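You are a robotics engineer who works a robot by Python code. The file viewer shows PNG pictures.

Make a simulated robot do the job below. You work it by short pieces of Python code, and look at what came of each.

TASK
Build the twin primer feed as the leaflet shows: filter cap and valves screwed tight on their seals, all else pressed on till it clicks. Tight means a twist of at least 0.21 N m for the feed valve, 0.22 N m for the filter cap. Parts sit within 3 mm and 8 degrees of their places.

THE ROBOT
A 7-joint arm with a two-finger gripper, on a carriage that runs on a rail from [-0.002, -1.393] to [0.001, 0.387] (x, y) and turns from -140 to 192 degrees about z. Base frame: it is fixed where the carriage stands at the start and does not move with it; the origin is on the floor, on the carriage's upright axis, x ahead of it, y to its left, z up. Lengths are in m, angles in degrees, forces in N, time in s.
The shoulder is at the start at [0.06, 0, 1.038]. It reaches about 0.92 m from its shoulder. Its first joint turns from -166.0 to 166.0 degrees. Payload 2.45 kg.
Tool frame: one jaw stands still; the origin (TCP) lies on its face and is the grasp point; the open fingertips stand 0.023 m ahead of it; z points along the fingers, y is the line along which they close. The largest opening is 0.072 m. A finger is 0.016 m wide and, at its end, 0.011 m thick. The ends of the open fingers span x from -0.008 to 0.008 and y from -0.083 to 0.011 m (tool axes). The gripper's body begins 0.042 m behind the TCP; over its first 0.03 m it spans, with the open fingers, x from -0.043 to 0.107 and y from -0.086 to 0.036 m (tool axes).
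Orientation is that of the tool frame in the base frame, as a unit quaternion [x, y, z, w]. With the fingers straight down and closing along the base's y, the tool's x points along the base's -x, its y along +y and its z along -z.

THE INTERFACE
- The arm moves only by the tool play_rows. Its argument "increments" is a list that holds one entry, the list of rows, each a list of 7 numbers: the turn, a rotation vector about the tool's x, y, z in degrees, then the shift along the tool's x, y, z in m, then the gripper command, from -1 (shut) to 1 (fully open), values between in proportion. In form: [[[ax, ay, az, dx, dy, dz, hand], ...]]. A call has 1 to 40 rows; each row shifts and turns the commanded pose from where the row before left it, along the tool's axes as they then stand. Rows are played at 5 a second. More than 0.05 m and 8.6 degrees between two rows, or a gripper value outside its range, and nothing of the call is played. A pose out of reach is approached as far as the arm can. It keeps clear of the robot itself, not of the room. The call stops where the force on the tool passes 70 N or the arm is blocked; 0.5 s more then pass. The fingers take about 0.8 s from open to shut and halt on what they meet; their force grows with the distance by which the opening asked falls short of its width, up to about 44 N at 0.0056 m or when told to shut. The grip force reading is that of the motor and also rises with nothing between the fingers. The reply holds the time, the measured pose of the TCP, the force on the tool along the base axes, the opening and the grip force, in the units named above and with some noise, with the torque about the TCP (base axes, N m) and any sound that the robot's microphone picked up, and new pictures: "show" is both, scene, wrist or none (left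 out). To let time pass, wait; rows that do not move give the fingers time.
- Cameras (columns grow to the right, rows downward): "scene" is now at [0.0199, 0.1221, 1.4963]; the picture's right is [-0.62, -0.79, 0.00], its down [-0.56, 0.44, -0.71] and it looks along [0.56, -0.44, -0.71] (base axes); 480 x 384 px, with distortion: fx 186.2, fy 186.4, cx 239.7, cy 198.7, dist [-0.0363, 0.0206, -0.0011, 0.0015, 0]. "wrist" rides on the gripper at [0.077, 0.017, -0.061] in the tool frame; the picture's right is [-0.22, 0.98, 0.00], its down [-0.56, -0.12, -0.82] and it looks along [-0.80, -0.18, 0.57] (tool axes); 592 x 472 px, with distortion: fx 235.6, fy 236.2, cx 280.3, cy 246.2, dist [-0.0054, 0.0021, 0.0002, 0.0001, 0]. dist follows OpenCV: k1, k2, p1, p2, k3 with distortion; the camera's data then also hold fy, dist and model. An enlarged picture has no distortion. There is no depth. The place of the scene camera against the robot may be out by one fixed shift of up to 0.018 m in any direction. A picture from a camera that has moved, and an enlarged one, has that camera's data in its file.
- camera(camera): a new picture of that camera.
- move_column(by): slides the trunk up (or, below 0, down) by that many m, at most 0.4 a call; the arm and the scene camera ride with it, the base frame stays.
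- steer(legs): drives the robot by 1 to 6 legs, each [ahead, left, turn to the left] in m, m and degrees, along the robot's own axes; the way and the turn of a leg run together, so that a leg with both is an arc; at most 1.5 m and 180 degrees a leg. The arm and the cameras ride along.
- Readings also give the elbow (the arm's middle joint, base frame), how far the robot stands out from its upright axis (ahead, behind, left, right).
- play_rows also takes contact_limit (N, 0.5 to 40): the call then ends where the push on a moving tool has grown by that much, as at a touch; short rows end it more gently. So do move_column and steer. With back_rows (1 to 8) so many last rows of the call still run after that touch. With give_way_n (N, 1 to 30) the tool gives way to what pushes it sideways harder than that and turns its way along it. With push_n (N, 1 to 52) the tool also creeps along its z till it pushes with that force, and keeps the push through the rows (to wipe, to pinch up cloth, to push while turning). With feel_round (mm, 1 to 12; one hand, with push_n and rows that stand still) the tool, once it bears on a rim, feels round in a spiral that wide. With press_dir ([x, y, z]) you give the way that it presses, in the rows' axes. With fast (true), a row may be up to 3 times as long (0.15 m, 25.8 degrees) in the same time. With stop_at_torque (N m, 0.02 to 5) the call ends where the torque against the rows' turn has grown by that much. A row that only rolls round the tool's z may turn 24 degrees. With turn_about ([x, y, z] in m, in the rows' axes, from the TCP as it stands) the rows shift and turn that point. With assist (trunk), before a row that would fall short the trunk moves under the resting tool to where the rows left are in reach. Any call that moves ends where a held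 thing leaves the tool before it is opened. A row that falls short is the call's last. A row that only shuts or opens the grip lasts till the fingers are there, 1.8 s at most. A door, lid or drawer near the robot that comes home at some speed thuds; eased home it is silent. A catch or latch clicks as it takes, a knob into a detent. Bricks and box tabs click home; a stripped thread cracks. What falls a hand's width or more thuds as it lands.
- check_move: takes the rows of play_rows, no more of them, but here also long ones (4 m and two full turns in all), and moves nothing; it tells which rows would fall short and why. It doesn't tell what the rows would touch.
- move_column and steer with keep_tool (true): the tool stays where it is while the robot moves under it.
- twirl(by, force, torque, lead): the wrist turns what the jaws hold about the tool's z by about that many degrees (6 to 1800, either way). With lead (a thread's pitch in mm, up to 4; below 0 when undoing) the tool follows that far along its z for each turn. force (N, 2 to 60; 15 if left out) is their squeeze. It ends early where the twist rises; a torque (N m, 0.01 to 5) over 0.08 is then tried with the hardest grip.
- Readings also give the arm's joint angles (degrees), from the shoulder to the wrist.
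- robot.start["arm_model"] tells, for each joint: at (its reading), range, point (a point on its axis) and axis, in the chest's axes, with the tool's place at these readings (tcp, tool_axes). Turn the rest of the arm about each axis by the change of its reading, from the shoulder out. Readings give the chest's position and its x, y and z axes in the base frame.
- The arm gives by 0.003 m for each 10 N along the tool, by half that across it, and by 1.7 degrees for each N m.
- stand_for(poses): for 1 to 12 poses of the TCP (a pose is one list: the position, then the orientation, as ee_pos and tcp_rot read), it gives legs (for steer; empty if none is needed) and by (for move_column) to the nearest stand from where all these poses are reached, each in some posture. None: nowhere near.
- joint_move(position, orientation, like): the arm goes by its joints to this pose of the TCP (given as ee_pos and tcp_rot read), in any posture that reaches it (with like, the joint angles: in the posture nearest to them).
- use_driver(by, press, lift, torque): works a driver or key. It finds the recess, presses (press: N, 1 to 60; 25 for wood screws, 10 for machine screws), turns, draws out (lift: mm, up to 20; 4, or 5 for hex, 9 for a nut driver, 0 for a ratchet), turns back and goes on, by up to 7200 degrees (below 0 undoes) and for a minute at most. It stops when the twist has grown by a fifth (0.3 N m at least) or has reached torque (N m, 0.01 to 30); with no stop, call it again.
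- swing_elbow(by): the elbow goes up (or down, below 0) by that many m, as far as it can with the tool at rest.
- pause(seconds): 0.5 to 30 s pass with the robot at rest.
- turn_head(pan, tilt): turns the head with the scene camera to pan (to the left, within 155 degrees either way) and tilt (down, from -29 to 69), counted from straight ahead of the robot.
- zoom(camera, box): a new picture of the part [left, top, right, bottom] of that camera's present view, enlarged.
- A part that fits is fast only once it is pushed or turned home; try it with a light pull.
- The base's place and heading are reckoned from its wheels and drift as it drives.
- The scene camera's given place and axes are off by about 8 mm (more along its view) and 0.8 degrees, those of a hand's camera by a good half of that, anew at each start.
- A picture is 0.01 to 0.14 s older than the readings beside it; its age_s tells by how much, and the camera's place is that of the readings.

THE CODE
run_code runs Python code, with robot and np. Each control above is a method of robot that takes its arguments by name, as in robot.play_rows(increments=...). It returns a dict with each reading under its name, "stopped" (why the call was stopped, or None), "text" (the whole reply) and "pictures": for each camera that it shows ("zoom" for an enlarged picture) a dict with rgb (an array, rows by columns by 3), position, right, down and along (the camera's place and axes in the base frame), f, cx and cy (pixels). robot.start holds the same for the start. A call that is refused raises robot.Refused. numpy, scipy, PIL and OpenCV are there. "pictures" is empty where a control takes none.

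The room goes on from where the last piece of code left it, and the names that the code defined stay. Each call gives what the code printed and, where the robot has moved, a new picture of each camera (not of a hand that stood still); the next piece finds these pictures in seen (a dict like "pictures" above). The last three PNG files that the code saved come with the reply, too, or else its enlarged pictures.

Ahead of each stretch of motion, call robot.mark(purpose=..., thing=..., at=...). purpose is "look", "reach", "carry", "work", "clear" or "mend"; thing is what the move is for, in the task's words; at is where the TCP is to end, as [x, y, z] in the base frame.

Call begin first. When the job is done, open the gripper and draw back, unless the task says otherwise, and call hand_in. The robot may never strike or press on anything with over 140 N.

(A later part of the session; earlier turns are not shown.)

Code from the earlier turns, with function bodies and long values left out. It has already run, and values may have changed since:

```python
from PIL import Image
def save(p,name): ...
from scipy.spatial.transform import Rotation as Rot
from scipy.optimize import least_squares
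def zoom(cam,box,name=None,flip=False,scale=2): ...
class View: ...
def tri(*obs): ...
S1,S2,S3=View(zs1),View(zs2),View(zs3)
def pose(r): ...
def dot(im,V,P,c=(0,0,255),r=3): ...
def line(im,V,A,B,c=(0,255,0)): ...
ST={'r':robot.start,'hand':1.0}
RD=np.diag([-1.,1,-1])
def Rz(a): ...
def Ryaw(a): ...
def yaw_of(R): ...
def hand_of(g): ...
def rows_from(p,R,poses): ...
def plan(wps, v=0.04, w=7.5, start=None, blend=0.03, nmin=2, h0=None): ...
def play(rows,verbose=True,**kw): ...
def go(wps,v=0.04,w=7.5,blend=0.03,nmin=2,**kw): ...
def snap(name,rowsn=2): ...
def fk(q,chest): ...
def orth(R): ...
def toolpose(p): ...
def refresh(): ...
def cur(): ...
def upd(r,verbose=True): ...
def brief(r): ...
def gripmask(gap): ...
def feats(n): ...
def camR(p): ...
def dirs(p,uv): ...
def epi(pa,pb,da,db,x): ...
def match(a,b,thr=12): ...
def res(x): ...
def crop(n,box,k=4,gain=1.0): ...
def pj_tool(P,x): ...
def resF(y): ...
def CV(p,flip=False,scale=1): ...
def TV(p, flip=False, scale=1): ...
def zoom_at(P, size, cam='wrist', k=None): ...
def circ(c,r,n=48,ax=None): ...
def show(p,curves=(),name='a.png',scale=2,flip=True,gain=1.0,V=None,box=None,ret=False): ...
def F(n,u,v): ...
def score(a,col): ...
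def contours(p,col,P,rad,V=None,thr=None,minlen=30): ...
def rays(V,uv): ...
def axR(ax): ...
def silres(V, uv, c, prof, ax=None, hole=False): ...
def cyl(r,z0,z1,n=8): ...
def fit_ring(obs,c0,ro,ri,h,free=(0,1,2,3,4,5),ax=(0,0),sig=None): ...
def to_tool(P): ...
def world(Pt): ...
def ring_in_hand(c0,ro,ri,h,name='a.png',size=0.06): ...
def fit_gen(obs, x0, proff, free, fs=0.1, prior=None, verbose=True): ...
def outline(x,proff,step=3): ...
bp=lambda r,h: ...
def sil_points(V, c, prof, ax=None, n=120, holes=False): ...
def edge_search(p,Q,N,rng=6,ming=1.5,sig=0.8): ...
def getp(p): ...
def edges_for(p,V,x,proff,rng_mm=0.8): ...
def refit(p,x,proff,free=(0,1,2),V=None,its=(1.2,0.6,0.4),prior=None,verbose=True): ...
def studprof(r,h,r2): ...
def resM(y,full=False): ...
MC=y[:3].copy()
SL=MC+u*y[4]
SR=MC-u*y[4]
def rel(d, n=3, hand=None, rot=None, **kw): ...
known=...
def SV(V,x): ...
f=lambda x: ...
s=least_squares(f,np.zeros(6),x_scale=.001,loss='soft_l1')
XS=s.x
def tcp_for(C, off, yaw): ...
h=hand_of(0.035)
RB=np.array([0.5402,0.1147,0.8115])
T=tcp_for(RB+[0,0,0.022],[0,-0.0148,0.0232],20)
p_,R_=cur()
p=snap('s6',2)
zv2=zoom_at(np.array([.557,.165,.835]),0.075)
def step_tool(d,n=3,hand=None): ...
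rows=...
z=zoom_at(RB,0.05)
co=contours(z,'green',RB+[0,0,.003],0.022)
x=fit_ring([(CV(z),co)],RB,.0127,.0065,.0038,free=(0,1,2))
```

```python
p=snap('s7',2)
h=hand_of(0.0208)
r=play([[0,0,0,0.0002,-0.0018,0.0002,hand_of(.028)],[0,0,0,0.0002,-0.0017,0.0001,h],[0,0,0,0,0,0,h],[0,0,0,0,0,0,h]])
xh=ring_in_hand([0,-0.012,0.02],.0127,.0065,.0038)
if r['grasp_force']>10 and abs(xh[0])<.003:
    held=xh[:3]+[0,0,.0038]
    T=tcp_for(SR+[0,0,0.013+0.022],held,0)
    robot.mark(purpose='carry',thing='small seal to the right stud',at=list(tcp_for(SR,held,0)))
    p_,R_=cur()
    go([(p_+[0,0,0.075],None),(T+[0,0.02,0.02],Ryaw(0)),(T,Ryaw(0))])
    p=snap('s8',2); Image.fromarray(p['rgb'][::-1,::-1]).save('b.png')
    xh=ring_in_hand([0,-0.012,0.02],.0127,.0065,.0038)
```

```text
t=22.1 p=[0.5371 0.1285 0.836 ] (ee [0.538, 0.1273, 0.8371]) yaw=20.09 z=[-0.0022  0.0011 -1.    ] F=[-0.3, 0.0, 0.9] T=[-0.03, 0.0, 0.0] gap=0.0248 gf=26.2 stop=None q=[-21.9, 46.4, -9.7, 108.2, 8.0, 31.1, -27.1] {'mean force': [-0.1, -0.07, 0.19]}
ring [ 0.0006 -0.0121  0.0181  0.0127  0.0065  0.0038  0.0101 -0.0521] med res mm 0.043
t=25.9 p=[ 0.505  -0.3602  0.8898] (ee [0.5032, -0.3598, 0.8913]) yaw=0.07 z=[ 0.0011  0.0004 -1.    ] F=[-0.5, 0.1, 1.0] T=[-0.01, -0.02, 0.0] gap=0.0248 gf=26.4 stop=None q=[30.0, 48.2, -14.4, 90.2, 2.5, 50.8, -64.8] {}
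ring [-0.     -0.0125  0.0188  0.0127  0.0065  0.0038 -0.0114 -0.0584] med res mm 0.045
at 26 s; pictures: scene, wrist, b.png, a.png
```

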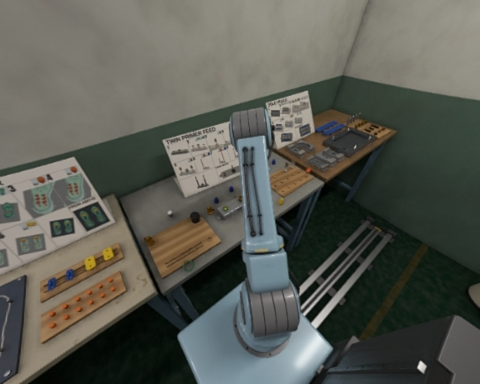

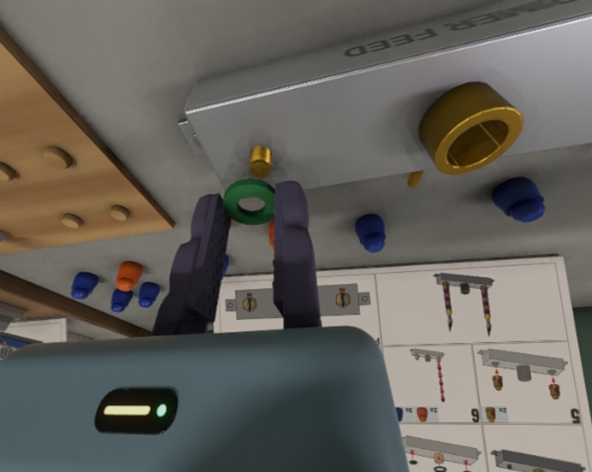

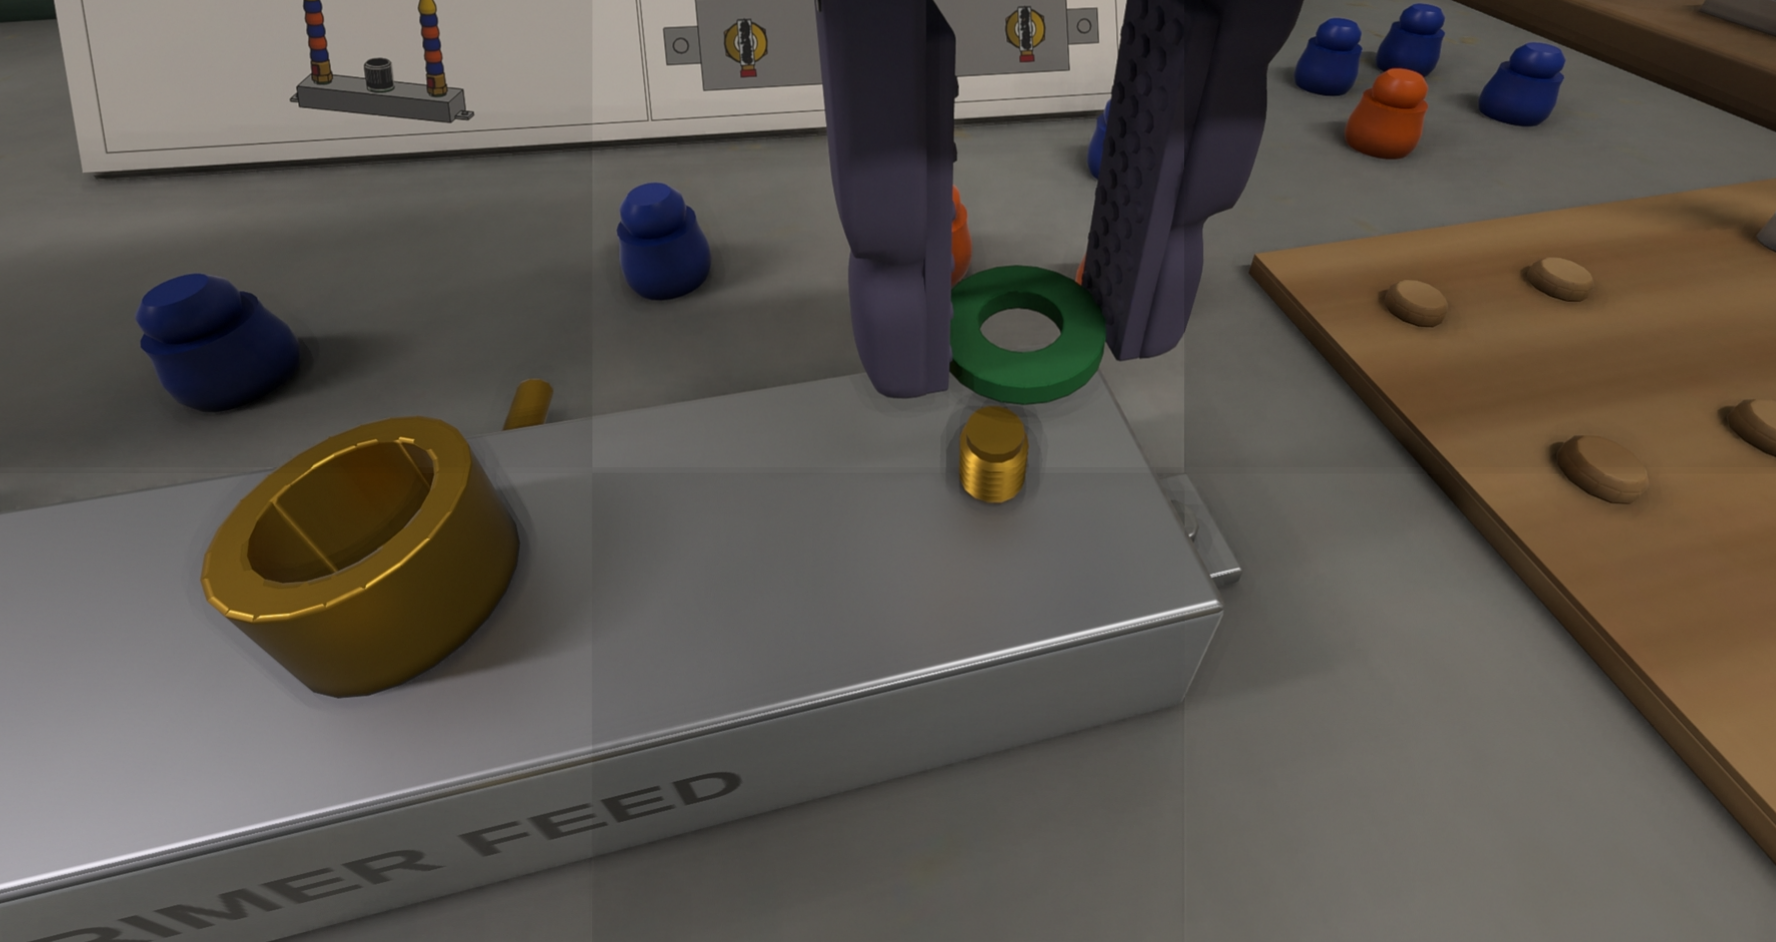

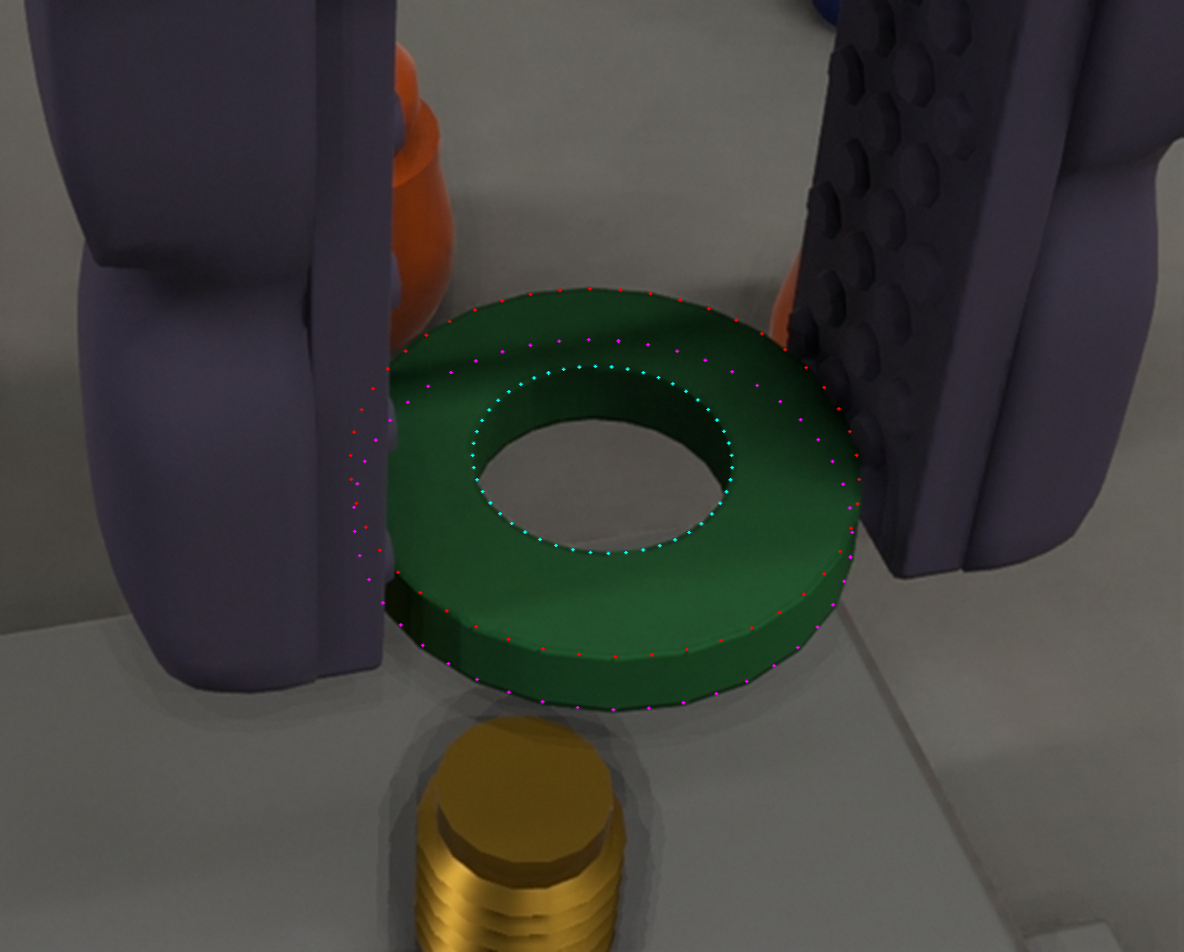

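```python
SP=np.array([0.0059,0.0129,0.005]); BP=np.array([0.0153,0.0217])
def locate(items,its=(2,1,.5),d0=None,verbose=True):
    # items: (centre, proff, shape, size); returns the common shift of the things as seen in this view
    ps=[zoom_at(np.array(c)+[0,0,pf(*sh)[:,1].mean()],sz) for c,pf,sh,sz in items]; d=np.zeros(3) if d0 is None else np.array(d0)
    for rg in its:
        Es=[edges_for(p,CV(p),np.r_[c+d,0,0,sh],pf,rg) for p,(c,pf,sh,sz) in zip(ps,items)]
        f=lambda d:np.concatenate([silres(CV(p),e,c+d,pf(*sh)) for p,e,(c,pf,sh,sz) in zip(ps,Es,items)])*1000
        s=least_squares(f,d,loss='soft_l1',f_scale=.2,x_scale=.001); s=least_squares(f,s.x,loss='cauchy',f_scale=.1,x_scale=.001); d=s.x
    if verbose: print('shift',d,'med',np.median(abs(s.fun)).round(3),'inl',np.mean(abs(s.fun)<.15).round(2))
    return d,ps
held=xh[:3]+[0,-0.0002,.0038]
dl,ps=locate([(SR,studprof,SP,.05),(MC,bp,BP,.06)])
dl1,_=locate([(SR,studprof,SP,.05)],d0=dl)
d=SR+(dl+dl1)/2+[0,0,0.013+0.003]-world(held); print(d)
show(ps[0],outline(np.r_[SR+dl,0,0,SP],studprof,20),name='b.png')
rel(d,3)
dl,ps=locate([(MC,bp,BP,.06)]); print('ring rel stud',world(held)-SR-dl)
z=zoom_at(world(held),0.05); show(z,outline(np.r_[SR+dl,0,0,SP],studprof,20))
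```

```text
shift [ 0.0003  0.0003 -0.0011] med 0.054 inl 0.87
shift [ 0.0001  0.0004 -0.0007] med 0.03 inl 1.0
[-0.0014  0.0033 -0.0169]
t=26.8 p=[ 0.5039 -0.356   0.874 ] (ee [0.5024, -0.3553, 0.8742]) yaw=0.04 z=[ 0.0006  0.0014 -1.    ] F=[0.1, 0.0, 0.2] T=[0.0, -0.02, -0.02] gap=0.0248 gf=26.7 stop=None q=[30.0, 49.3, -13.8, 91.3, 3.6, 48.0, -64.1] {}
shift [ 0.0004 -0.0001  0.0001] med 0.05 inl 0.96
ring rel stud [0.0001 0.0014 0.0161]
at 27 s; pictures: scene, wrist, b.png, a.png
```

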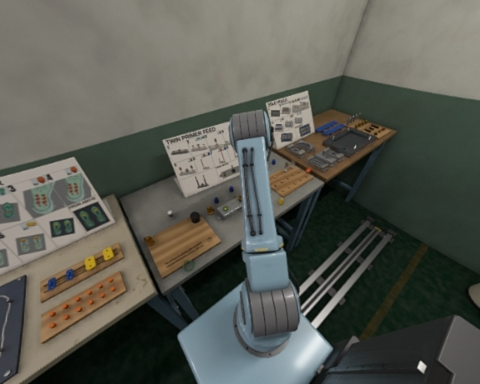

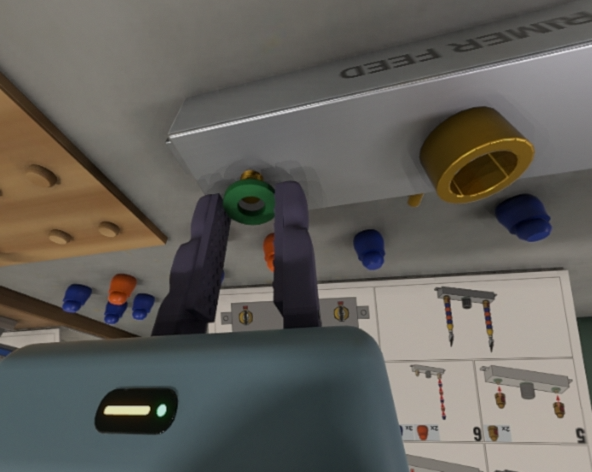

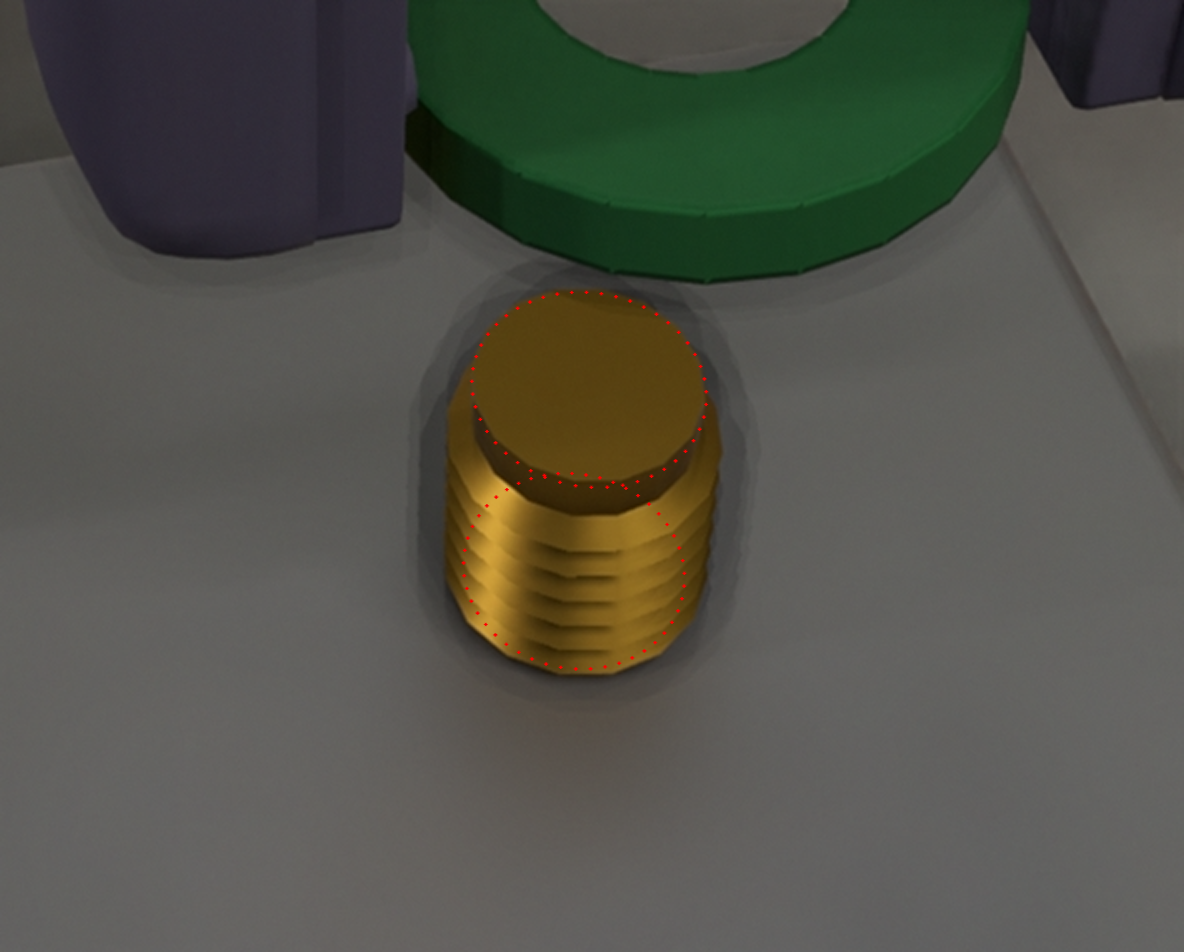

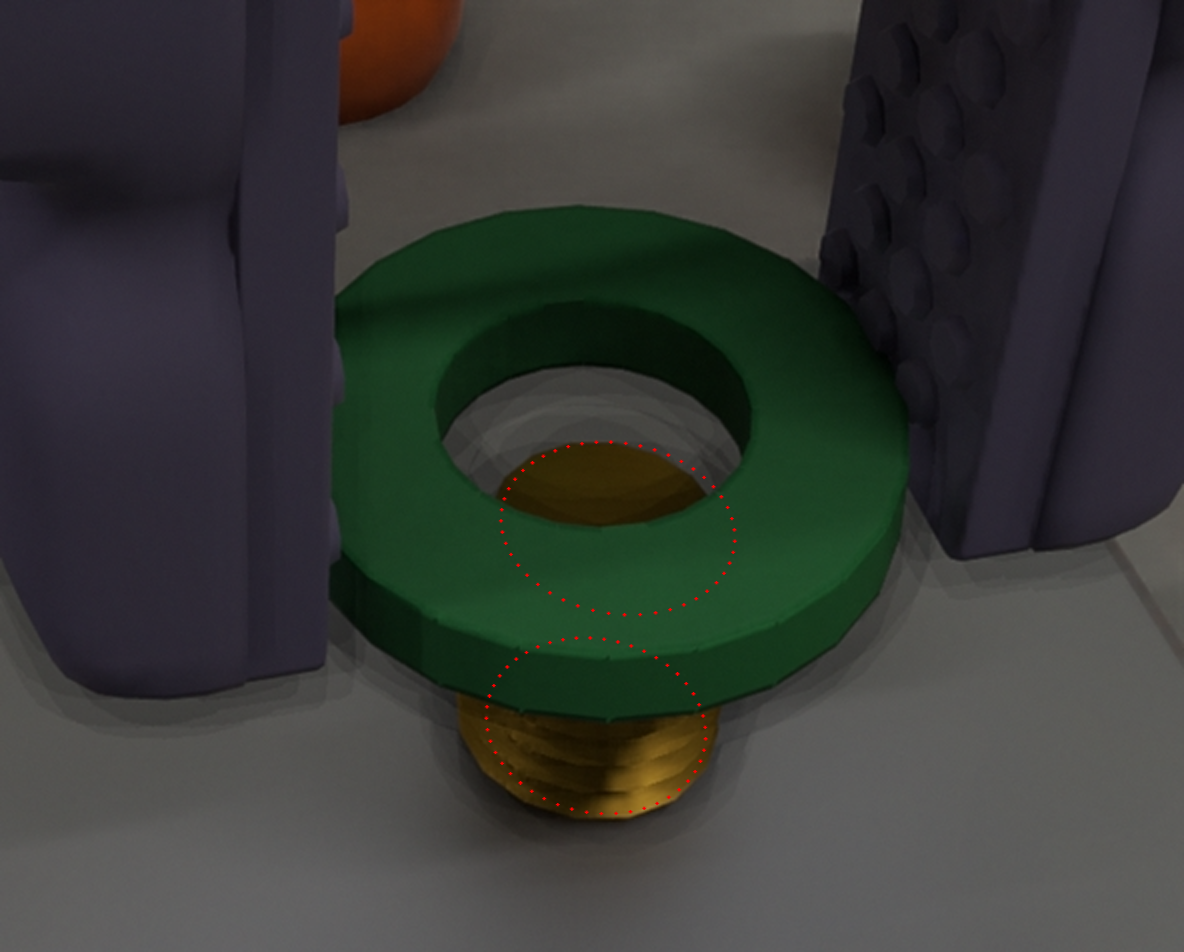

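```python
p_,R_=cur()
zs=[-0.002,-0.006,-0.010,-0.013,-0.0145,-0.0155,-0.0165]
rows=rows_from(p_,R_,[(p_+[0,-0.0008,z],R_,ST['hand']) for z in zs])
r=play(rows,contact_limit=4)
dl,ps=locate([(MC,bp,BP,.06)]); print('ring rel stud',world(held)-SR-dl)
z=zoom_at(world(held),0.05); show(z,outline(np.r_[SR+dl,0,0,SP],studprof,20))
zsb=zoom('scene',[168,251,208,283],'b.png')
```

```text
t=28.4 p=[ 0.5031 -0.3578  0.8596] (ee [0.5021, -0.3567, 0.8593]) yaw=-0.02 z=[ 0.0022  0.0003 -1.    ] F=[-1.4, 0.7, 2.0] T=[-0.04, 0.02, -0.01] gap=0.0248 gf=26.7 stop=None q=[30.4, 50.9, -13.3, 91.2, 4.4, 46.3, -63.9] {}
shift [-0.0006 -0.0009  0.0011] med 0.027 inl 0.9
ring rel stud [0.0003 0.0004 0.0007]
at 28 s; pictures: scene, wrist, a.png, b.png
```

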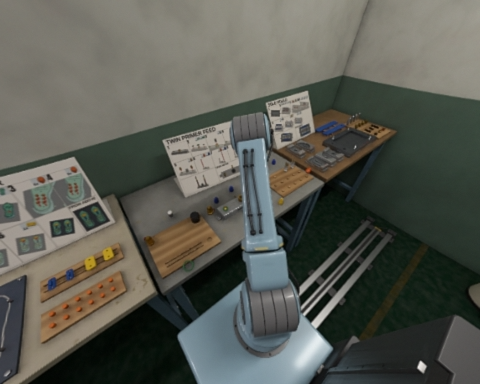

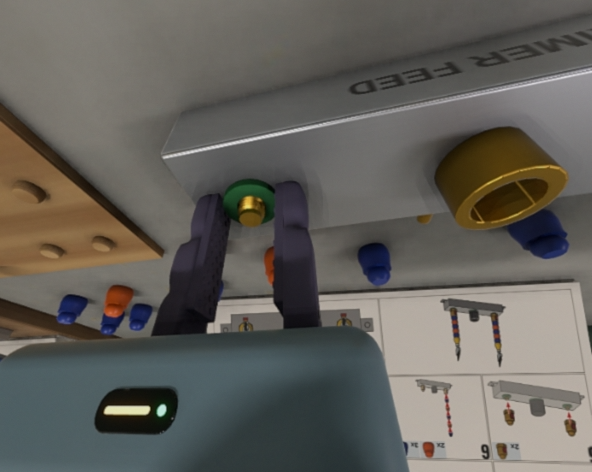

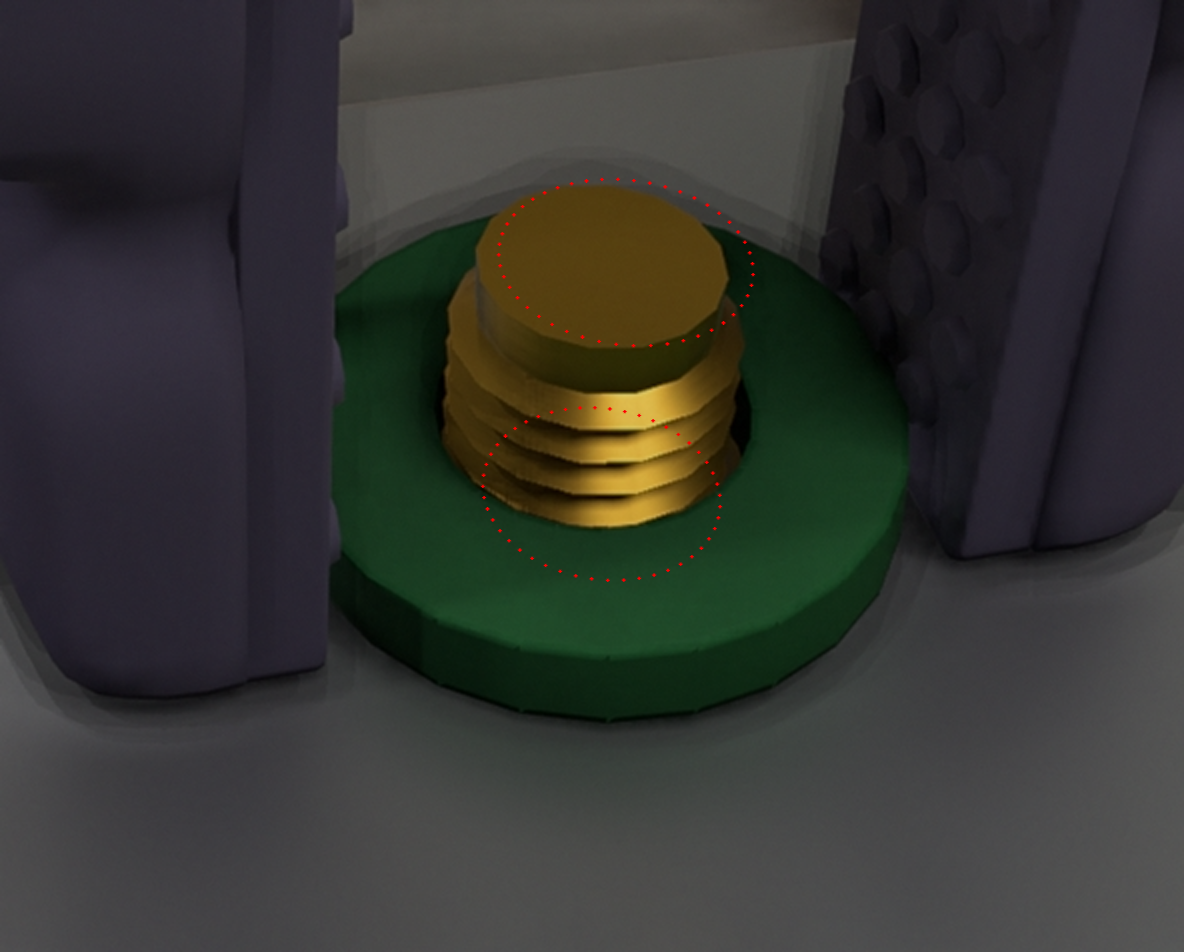

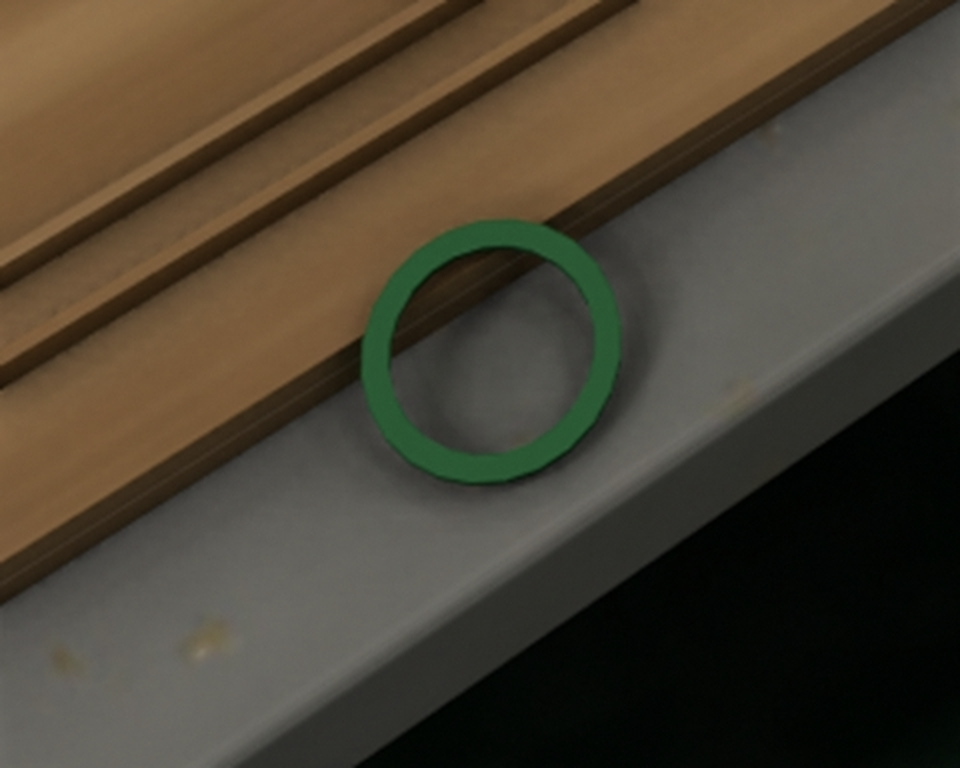

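```python
Vs=SV(View(zsb,scale=1),XS); C0=np.array([.3715,.0863,.808])
co=contours(zsb,'green',C0,0.03,V=Vs)
xb=fit_ring([(Vs,co)],C0,.021,.0165,.003,free=(0,1,3,4,5,6,7),ax=(-.3,0))
xb=fit_ring([(Vs,co)],C0-[0,0,.002],.021,.0165,.0038,free=(0,1,3,4,6,7),ax=(-.3,0))
def Rtilt(t,yaw=0): return Rz(yaw)@Rot.from_euler('y',-t,degrees=True).as_matrix()@RD
Q=Rtilt(20); print(Q)
T=xb[:3]-Q@np.array([0,-0.0235,0.0232+0.025])
p_,R_=cur()
rows=plan([(p_+[0,0,0.06],Ryaw(0),hand_of(.04)),(T-Q[:,2]*0.04+[0,-0.02,0],Q,hand_of(.054)),(T,Q),(T+Q[:,2]*.025,Q)])
print(T,len(rows),robot.check_move(increments=[rows])['text'])
```

```text
ring [ 0.3715  0.0861  0.808   0.0201  0.0162  0.0039 -0.3323  0.002 ] med res mm 0.046
ring [ 0.3726  0.086   0.806   0.0202  0.0163  0.0038 -0.3312  0.0015] med res mm 0.046
[[-0.9397  0.      0.342 ]
 [ 0.      1.      0.    ]
 [-0.342   0.     -0.9397]]
[0.3562 0.1095 0.8513] 18 would fall short: row 12, 13, 14, 15 (row 12: joint 4 at its end (1 is at the shoulder); short by 0.032 m and 1.0 degrees; the last pose is in reach with the trunk moved by -0.2 m; with assist the robot looks for a place from which the rows are in reach)
at 28 s; pictures: scene, wrist
```

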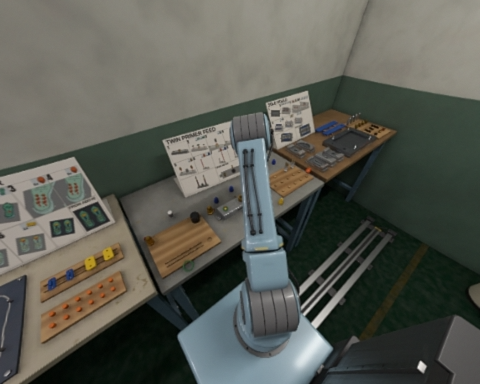

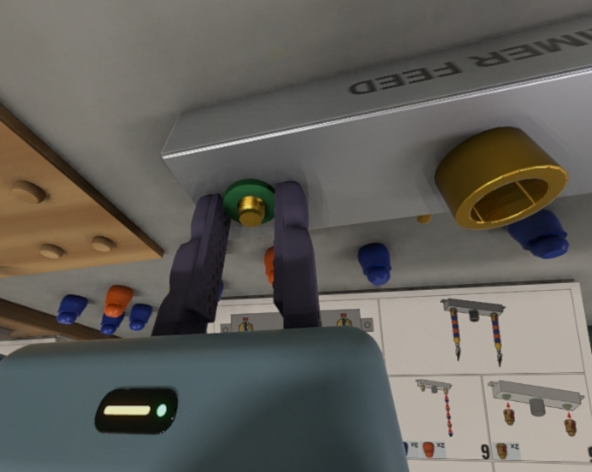

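```python
CB=np.array([.372,.086,.807])
for t in (8,10,12,14):
    Q=Rtilt(t); T=CB-Q@np.array([0,-0.0225,0.0232+0.025])
    rows=plan([(p_+[0,0,0.06],Ryaw(0),hand_of(.04)),(T+[0,-0.02,0.03],Q,hand_of(.054)),(T,Q),(T+Q[:,2]*.025,Q)])
    print(t,T,len(rows),robot.check_move(increments=[rows])['text'][:160])
V0=CV('s0');V8=CV('s8')
print('blueA',tri((V0,654,787),F('s8',1540,57)))
print('blueB',tri((V0,685,813),F('s8',1424,15)))
print('blueC',tri((V0,734,803),F('s8',1339,31)))
print('orangeC',tri((V0,729,772),F('s8',1403,84)))
print('blue3',tri(F('s1',1240,187),F('s5',1560,65)))
print('or1',tri(F('s1',1136,249),F('s5',1470,131)))
print('or2',tri(F('s5',1676,160),(SV(S3,XS),689,222)))
print('blue2',tri(F('s1',978,254),F('s8',653,203)))
print('or4',V0.atz(430,652,.805))
print('yel1',tri((V0,1101,535),F('s1',1083,641)),'yel2',tri((V0,808,525),F('s1',1679,670)))
print('brush1',tri((V0,606,712),F('s1',1651,266)),'brush2',tri((V0,542,721),F('s1',1737,253)))
print('leaflet R',tri(F('s1',1235,178),F('s5',1507,69)))
```

```text
8 [0.3653 0.1085 0.8547] 17 every row is in reach
10 [0.3636 0.1085 0.8545] 17 would fall short: row 14 (row 14: joint 4 at its end (1 is at the shoulder); short by 0.02 m and 1.0 degrees; another posture of the arm reaches the last pose; 
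12 [0.362  0.1085 0.8541] 17 would fall short: row 13, 14 (row 13: joint 4 at its end (1 is at the shoulder); short by 0.011 m and 1.0 degrees; another posture of the arm reaches the last p
14 [0.3603 0.1085 0.8538] 17 would fall short: row 13, 14 (row 13: joint 4 at its end (1 is at the shoulder); short by 0.036 m and 1.0 degrees; the last pose is in reach with the trunk move
blueA (array([ 0.6516, -0.6546,  0.8272]), array([0.0012, 0.0012]))
blueB (array([ 0.7061, -0.6465,  0.8264]), array([0.0016, 0.0016]))
blueC (array([ 0.697 , -0.5926,  0.8262]), array([0.0014, 0.0014]))
orangeC (array([ 0.6408, -0.5777,  0.8271]), array([0.0011, 0.0011]))
blue3 (array([ 0.6457, -0.4636,  0.8275]), array([0.0001, 0.0001]))
or1 (array([ 0.6026, -0.3766,  0.829 ]), array([0.0001, 0.0001]))
or2 (array([ 0.5736, -0.4272,  0.8292]), array([0.0008, 0.0008]))
blue2 (array([ 0.6202, -0.297 ,  0.8251]), array([0.0002, 0.0002]))
or4 [ 0.4641 -0.7548  0.805 ]
yel1 (array([ 0.4309, -0.277 ,  0.8323]), array([0.0003, 0.0003])) yel2 (array([ 0.3874, -0.4399,  0.8346]), array([0.0003, 0.0003]))
brush1 (array([ 0.5489, -0.6524,  0.8148]), array([0.0001, 0.0001])) brush2 (array([ 0.5476, -0.7092,  0.8159]), array([0.0005, 0.0005]))
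leaflet R (array([ 0.6855, -0.4907,  0.8053]), array([0.0004, 0.0004]))
at 28 s; pictures: scene, wrist
```

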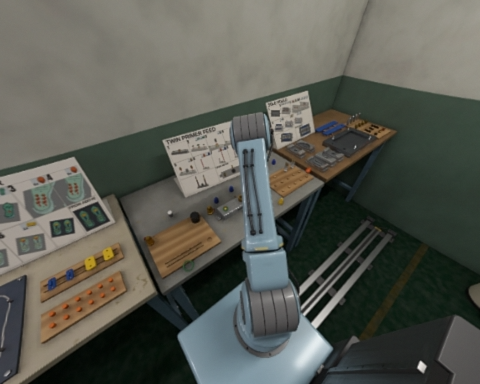

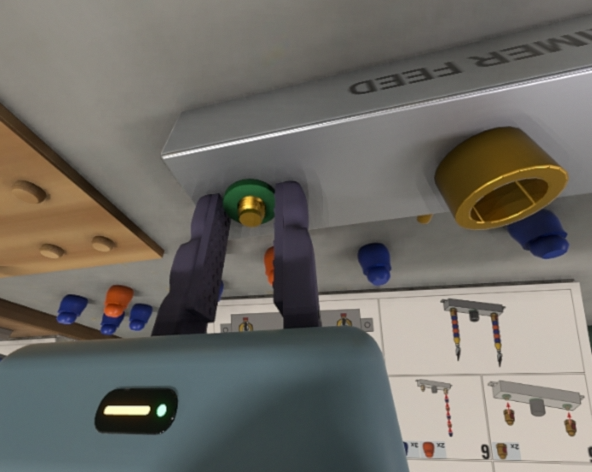

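```python
for t in (19,16,13):
    Q=Rtilt(t); T=CB-Q@np.array([0,-0.0225,0.0232+0.022])
    rows=plan([(p_+[0,0,0.06],Ryaw(0),hand_of(.04)),([0.45,0.07,0.905],Rtilt(t*.6),hand_of(.054)),(T,Q),(T+Q[:,2]*.022,Q)],blend=0.08)
    print(t,T,len(rows),robot.check_move(increments=[rows])['text'][:260])
```

```text
19 [0.3573 0.1085 0.8497] 18 would fall short: row 16, 17 (row 16: joint 4 at its end (1 is at the shoulder); short by 0.027 m and 2.0 degrees; the last pose is in reach with the trunk moved by -0.2 m; with assist the robot looks for a place from which the rows are in reach)
16 [0.3595 0.1085 0.8504] 18 would fall short: row 16, 17 (row 16: joint 4 at its end (1 is at the shoulder); short by 0.016 m and 1.0 degrees; the last pose is in reach with the trunk moved by -0.15 m; with assist the robot looks for a place from which the rows are in reach)
13 [0.3618 0.1085 0.851 ] 18 would fall short: row 17 (row 17: joint 4 at its end (1 is at the shoulder); short by 0.018 m and 1.0 degrees; the last pose is in reach with the trunk moved by 0.05 m; with assist the robot looks for a place from which the rows are in reach)
at 28 s; pictures: scene, wrist
```

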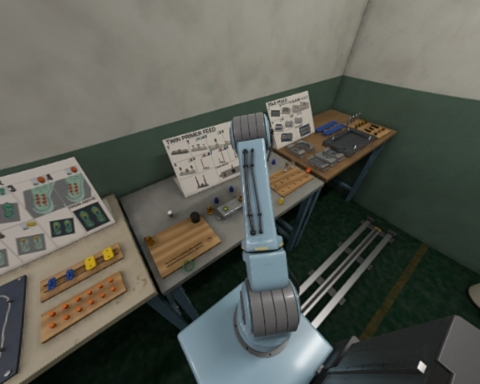

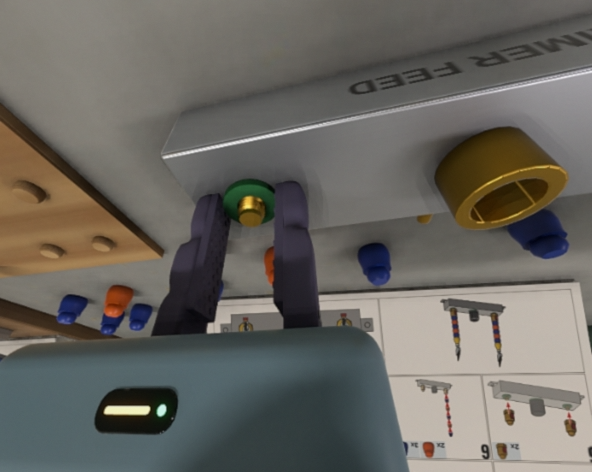

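```python
robot.mark(purpose='clear',thing='small seal on the right stud',at=[0.503,-0.355,0.91])
r=play([[0,0,0,0,0.001,0,hand_of(0.03)],[0,0,0,0,0.001,0,hand_of(.035)]])
Q=Rtilt(19); T=CB-Q@np.array([0,-0.0225,0.0232+0.022])
robot.mark(purpose='reach',thing='large seal',at=list(T+Q[:,2]*.022))
p_,R_=cur()
go([(p_+[0,0,0.07],Ryaw(0),hand_of(.04)),([0.45,-0.2,0.93],Rtilt(6),hand_of(.046))],blend=0.04)
p=snap('s9',2); Image.fromarray(p['rgb'][::-1,::-1]).save('a.png')
dl,ps=locate([(MC,bp,BP,.06)])
```

```text
t=29.2 p=[ 0.5026 -0.3558  0.8595] (ee [0.5026, -0.3555, 0.8597]) yaw=0.04 z=[ 0.0027 -0.0016 -1.    ] F=[-0.5, -1.0, 3.0] T=[-0.02, 0.02, 0.01] gap=0.0349 gf=0.0 stop=None q=[30.2, 50.8, -13.4, 91.5, 4.4, 46.0, -63.7] {}
t=31.6 p=[ 0.4517 -0.1998  0.9304] (ee [0.452, -0.1999, 0.93]) yaw=-0.18 z=[ 0.1024  0.0005 -0.9947] F=[-0.5, 0.6, -0.3] T=[-0.01, 0.03, 0.04] gap=0.046 gf=0.1 stop=None q=[19.8, 29.5, -10.7, 121.6, 11.8, 29.2, -53.3] {}
shift [-0.0012  0.0009  0.0013] med 0.05 inl 0.92
at 32 s; pictures: scene, wrist, a.png
```

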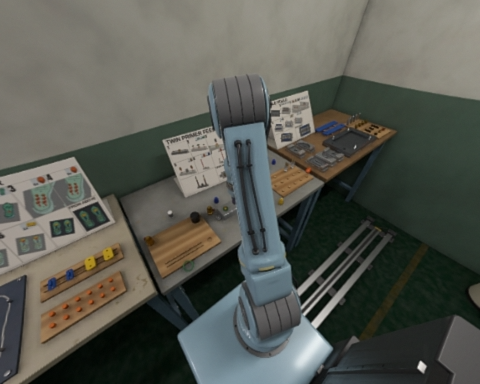

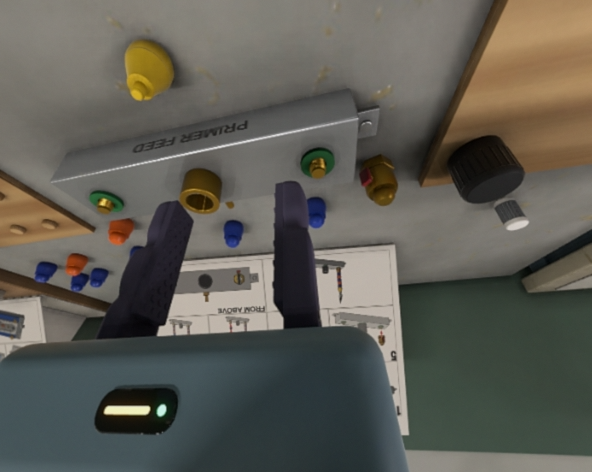

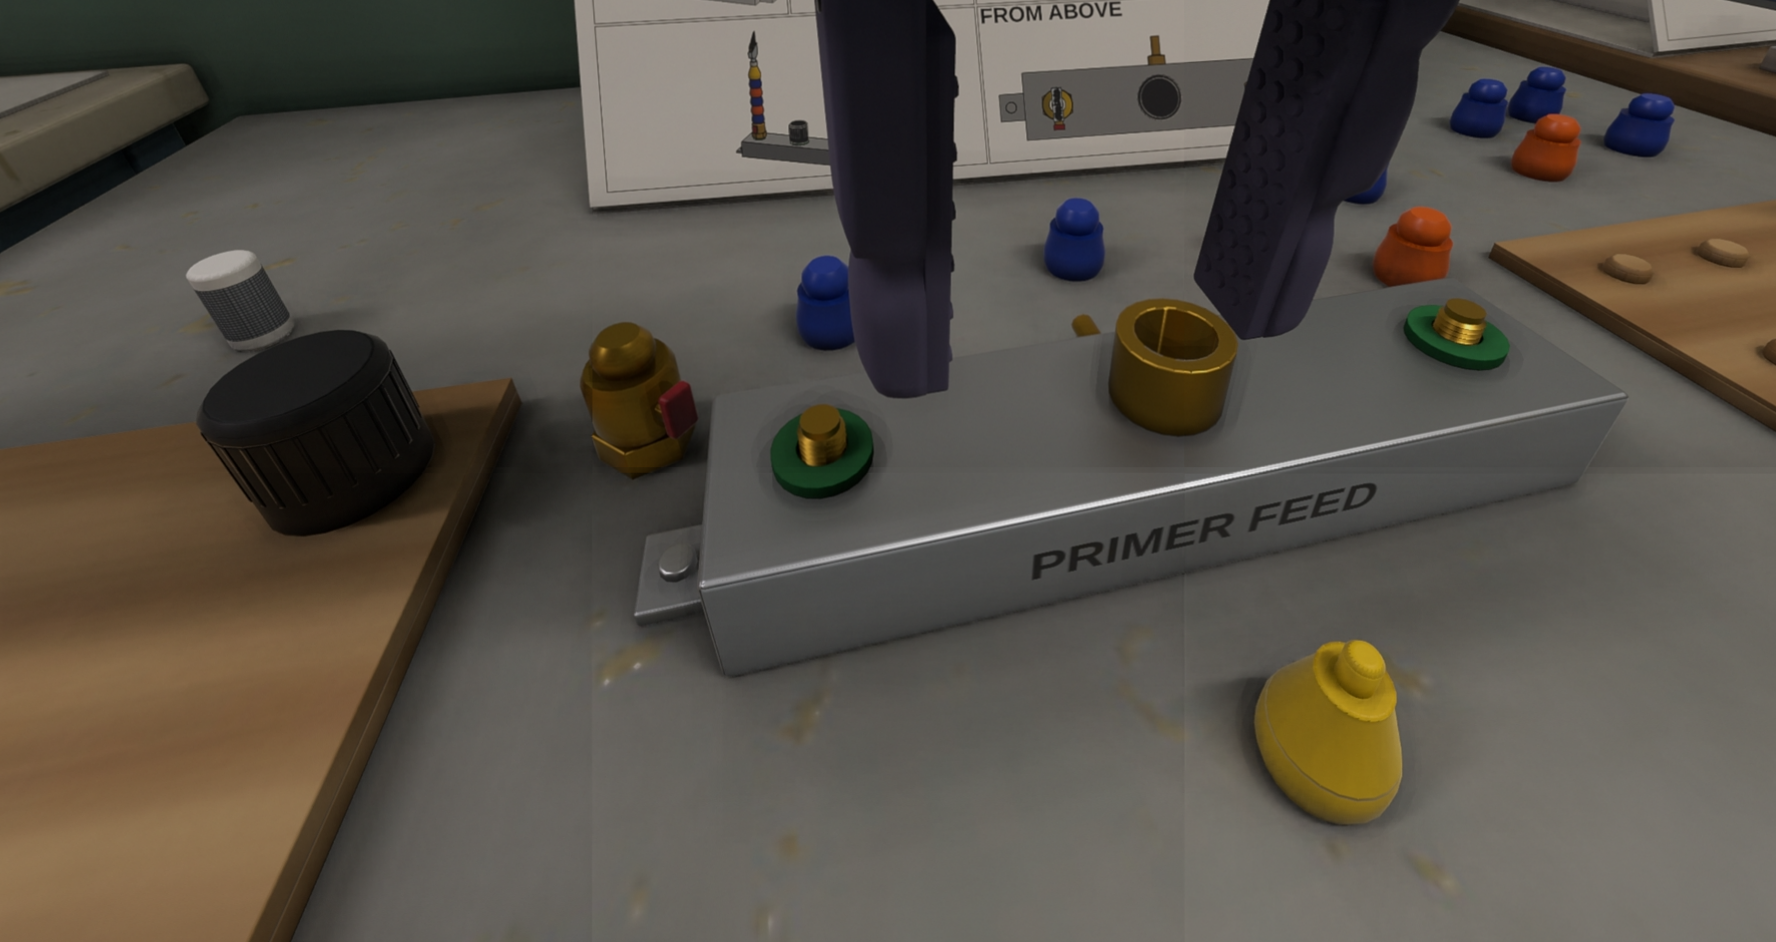

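```python
r=upd(robot.steer(legs=[[0,-0.18,0]],keep_tool=True)); print(r['robot x, y, heading'],r['chest position'],r['chest axes'])
p=snap('s10',2)
V=CV('s10'); 
Image.fromarray(p['rgb'][::-1,::-1]).save('a.png')
dl2,ps=locate([(MC,bp,BP,.06)],its=(5,3,1,.5))
Q=Rtilt(19); T=CB-Q@np.array([0,-0.0225,0.0232+0.022])
rows=plan([(T+[0.01,-0.03,0.04],Q,hand_of(.054)),(T,Q),(T+Q[:,2]*.022,Q)],blend=0.04)
print(robot.check_move(increments=[rows])['text'][:260])
```

```text
t=36.0 p=[ 0.4535 -0.2026  0.9295] (ee [0.4525, -0.2036, 0.9304]) yaw=-0.13 z=[ 0.1038  0.001  -0.9946] F=[-0.2, -0.1, -0.5] T=[0.0, 0.0, 0.01] gap=0.046 gf=0.1 stop=None q=[-8.5, 25.6, -14.1, 130.8, 14.1, 22.3, -27.8] {}
[0.0017, -0.1872, -0.2] [-0.0008, -0.1832, 1.0385] [[1.0, 0.0, 0.0], [0.0, 1.0, -0.0001], [0.0, 0.0001, 1.0]]
shift [ 0.0088 -0.006  -0.0112] med 0.128 inl 0.53
every row is in reach
at 36 s; pictures: scene, wrist, a.png
```

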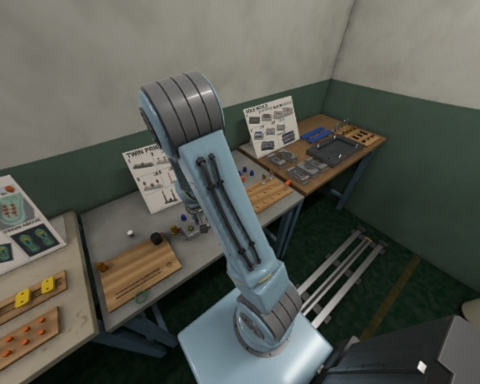

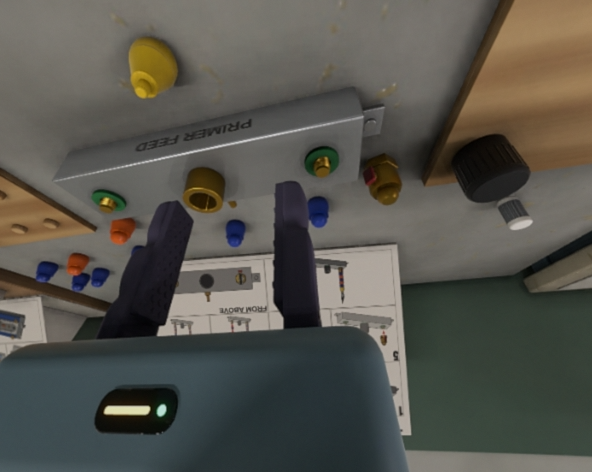

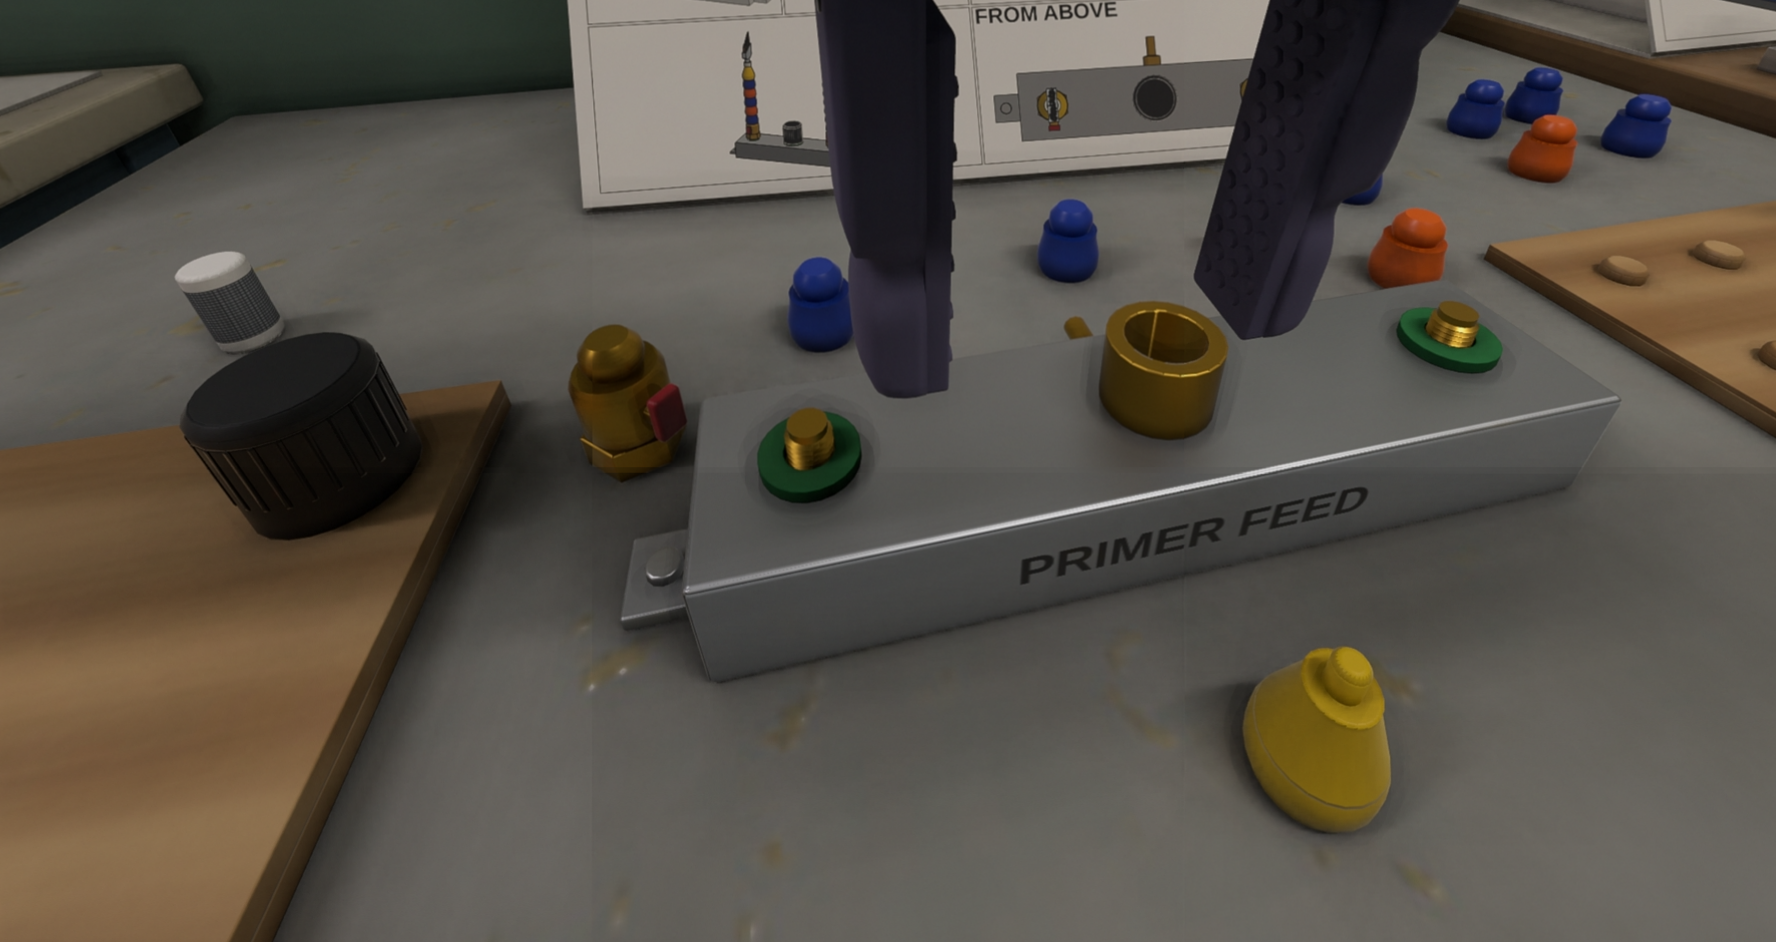

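```python
dl2,ps=locate([(MC,bp,BP,.06),(SL,studprof,SP,.05),(SR,studprof,SP,.05)],its=(1.5,1,.5))
for n in('s9','s10'): match(n,'s1')
match('s9','s10')
go([(T+[0.01,-0.03,0.04],Q,hand_of(.054)),(T,Q)],blend=0.04)
p=snap('s11',2); Image.fromarray(p['rgb'][::-1,::-1]).save('b.png')
z=zoom_at(CB,0.07); co=contours(z,'green',CB,0.032)
x=fit_ring([(CV(z),co)],CB,.0202,.0163,.0038,free=(0,1,2,4,5,6,7),ax=(-.33,0)); A=np.array([x[6],x[7],np.sqrt(1-x[6]**2-x[7]**2)])
print(to_tool(x[:3]),cur()[1].T@A)
show(z,[circ(x[:3]+A*x[5],x[3],ax=A),circ(x[:3]+A*x[5],x[4],ax=A),circ(x[:3],x[3],ax=A)])
```

```text
shift [ 0.0009  0.0007 -0.0003] med 0.053 inl 0.86
s9 s1 260 182 0.2109461818463395 1.9773779271742724
s10 s1 258 185 -0.7637160726713923 1.5641545865172801
s9 s10 614 589 0.5449216158466742 2.1265306196630944
t=38.6 p=[0.3561 0.1074 0.8501] (ee [0.3556, 0.1071, 0.8515]) yaw=-0.25 z=[ 0.3251  0.0004 -0.9457] F=[-0.1, -0.3, 0.1] T=[0.03, 0.0, 0.02] gap=0.0541 gf=0.0 stop=None q=[-67.8, 40.2, -21.0, 131.9, 40.8, -2.9, 13.4] {}
ring [ 0.374   0.0889  0.8076  0.0202  0.016   0.0038 -0.3464  0.0086] med res mm 0.046
[-0.0032 -0.0185  0.046 ] [ 0.0227  0.0089 -0.9997]
at 39 s; pictures: scene, wrist, b.png, a.png
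```

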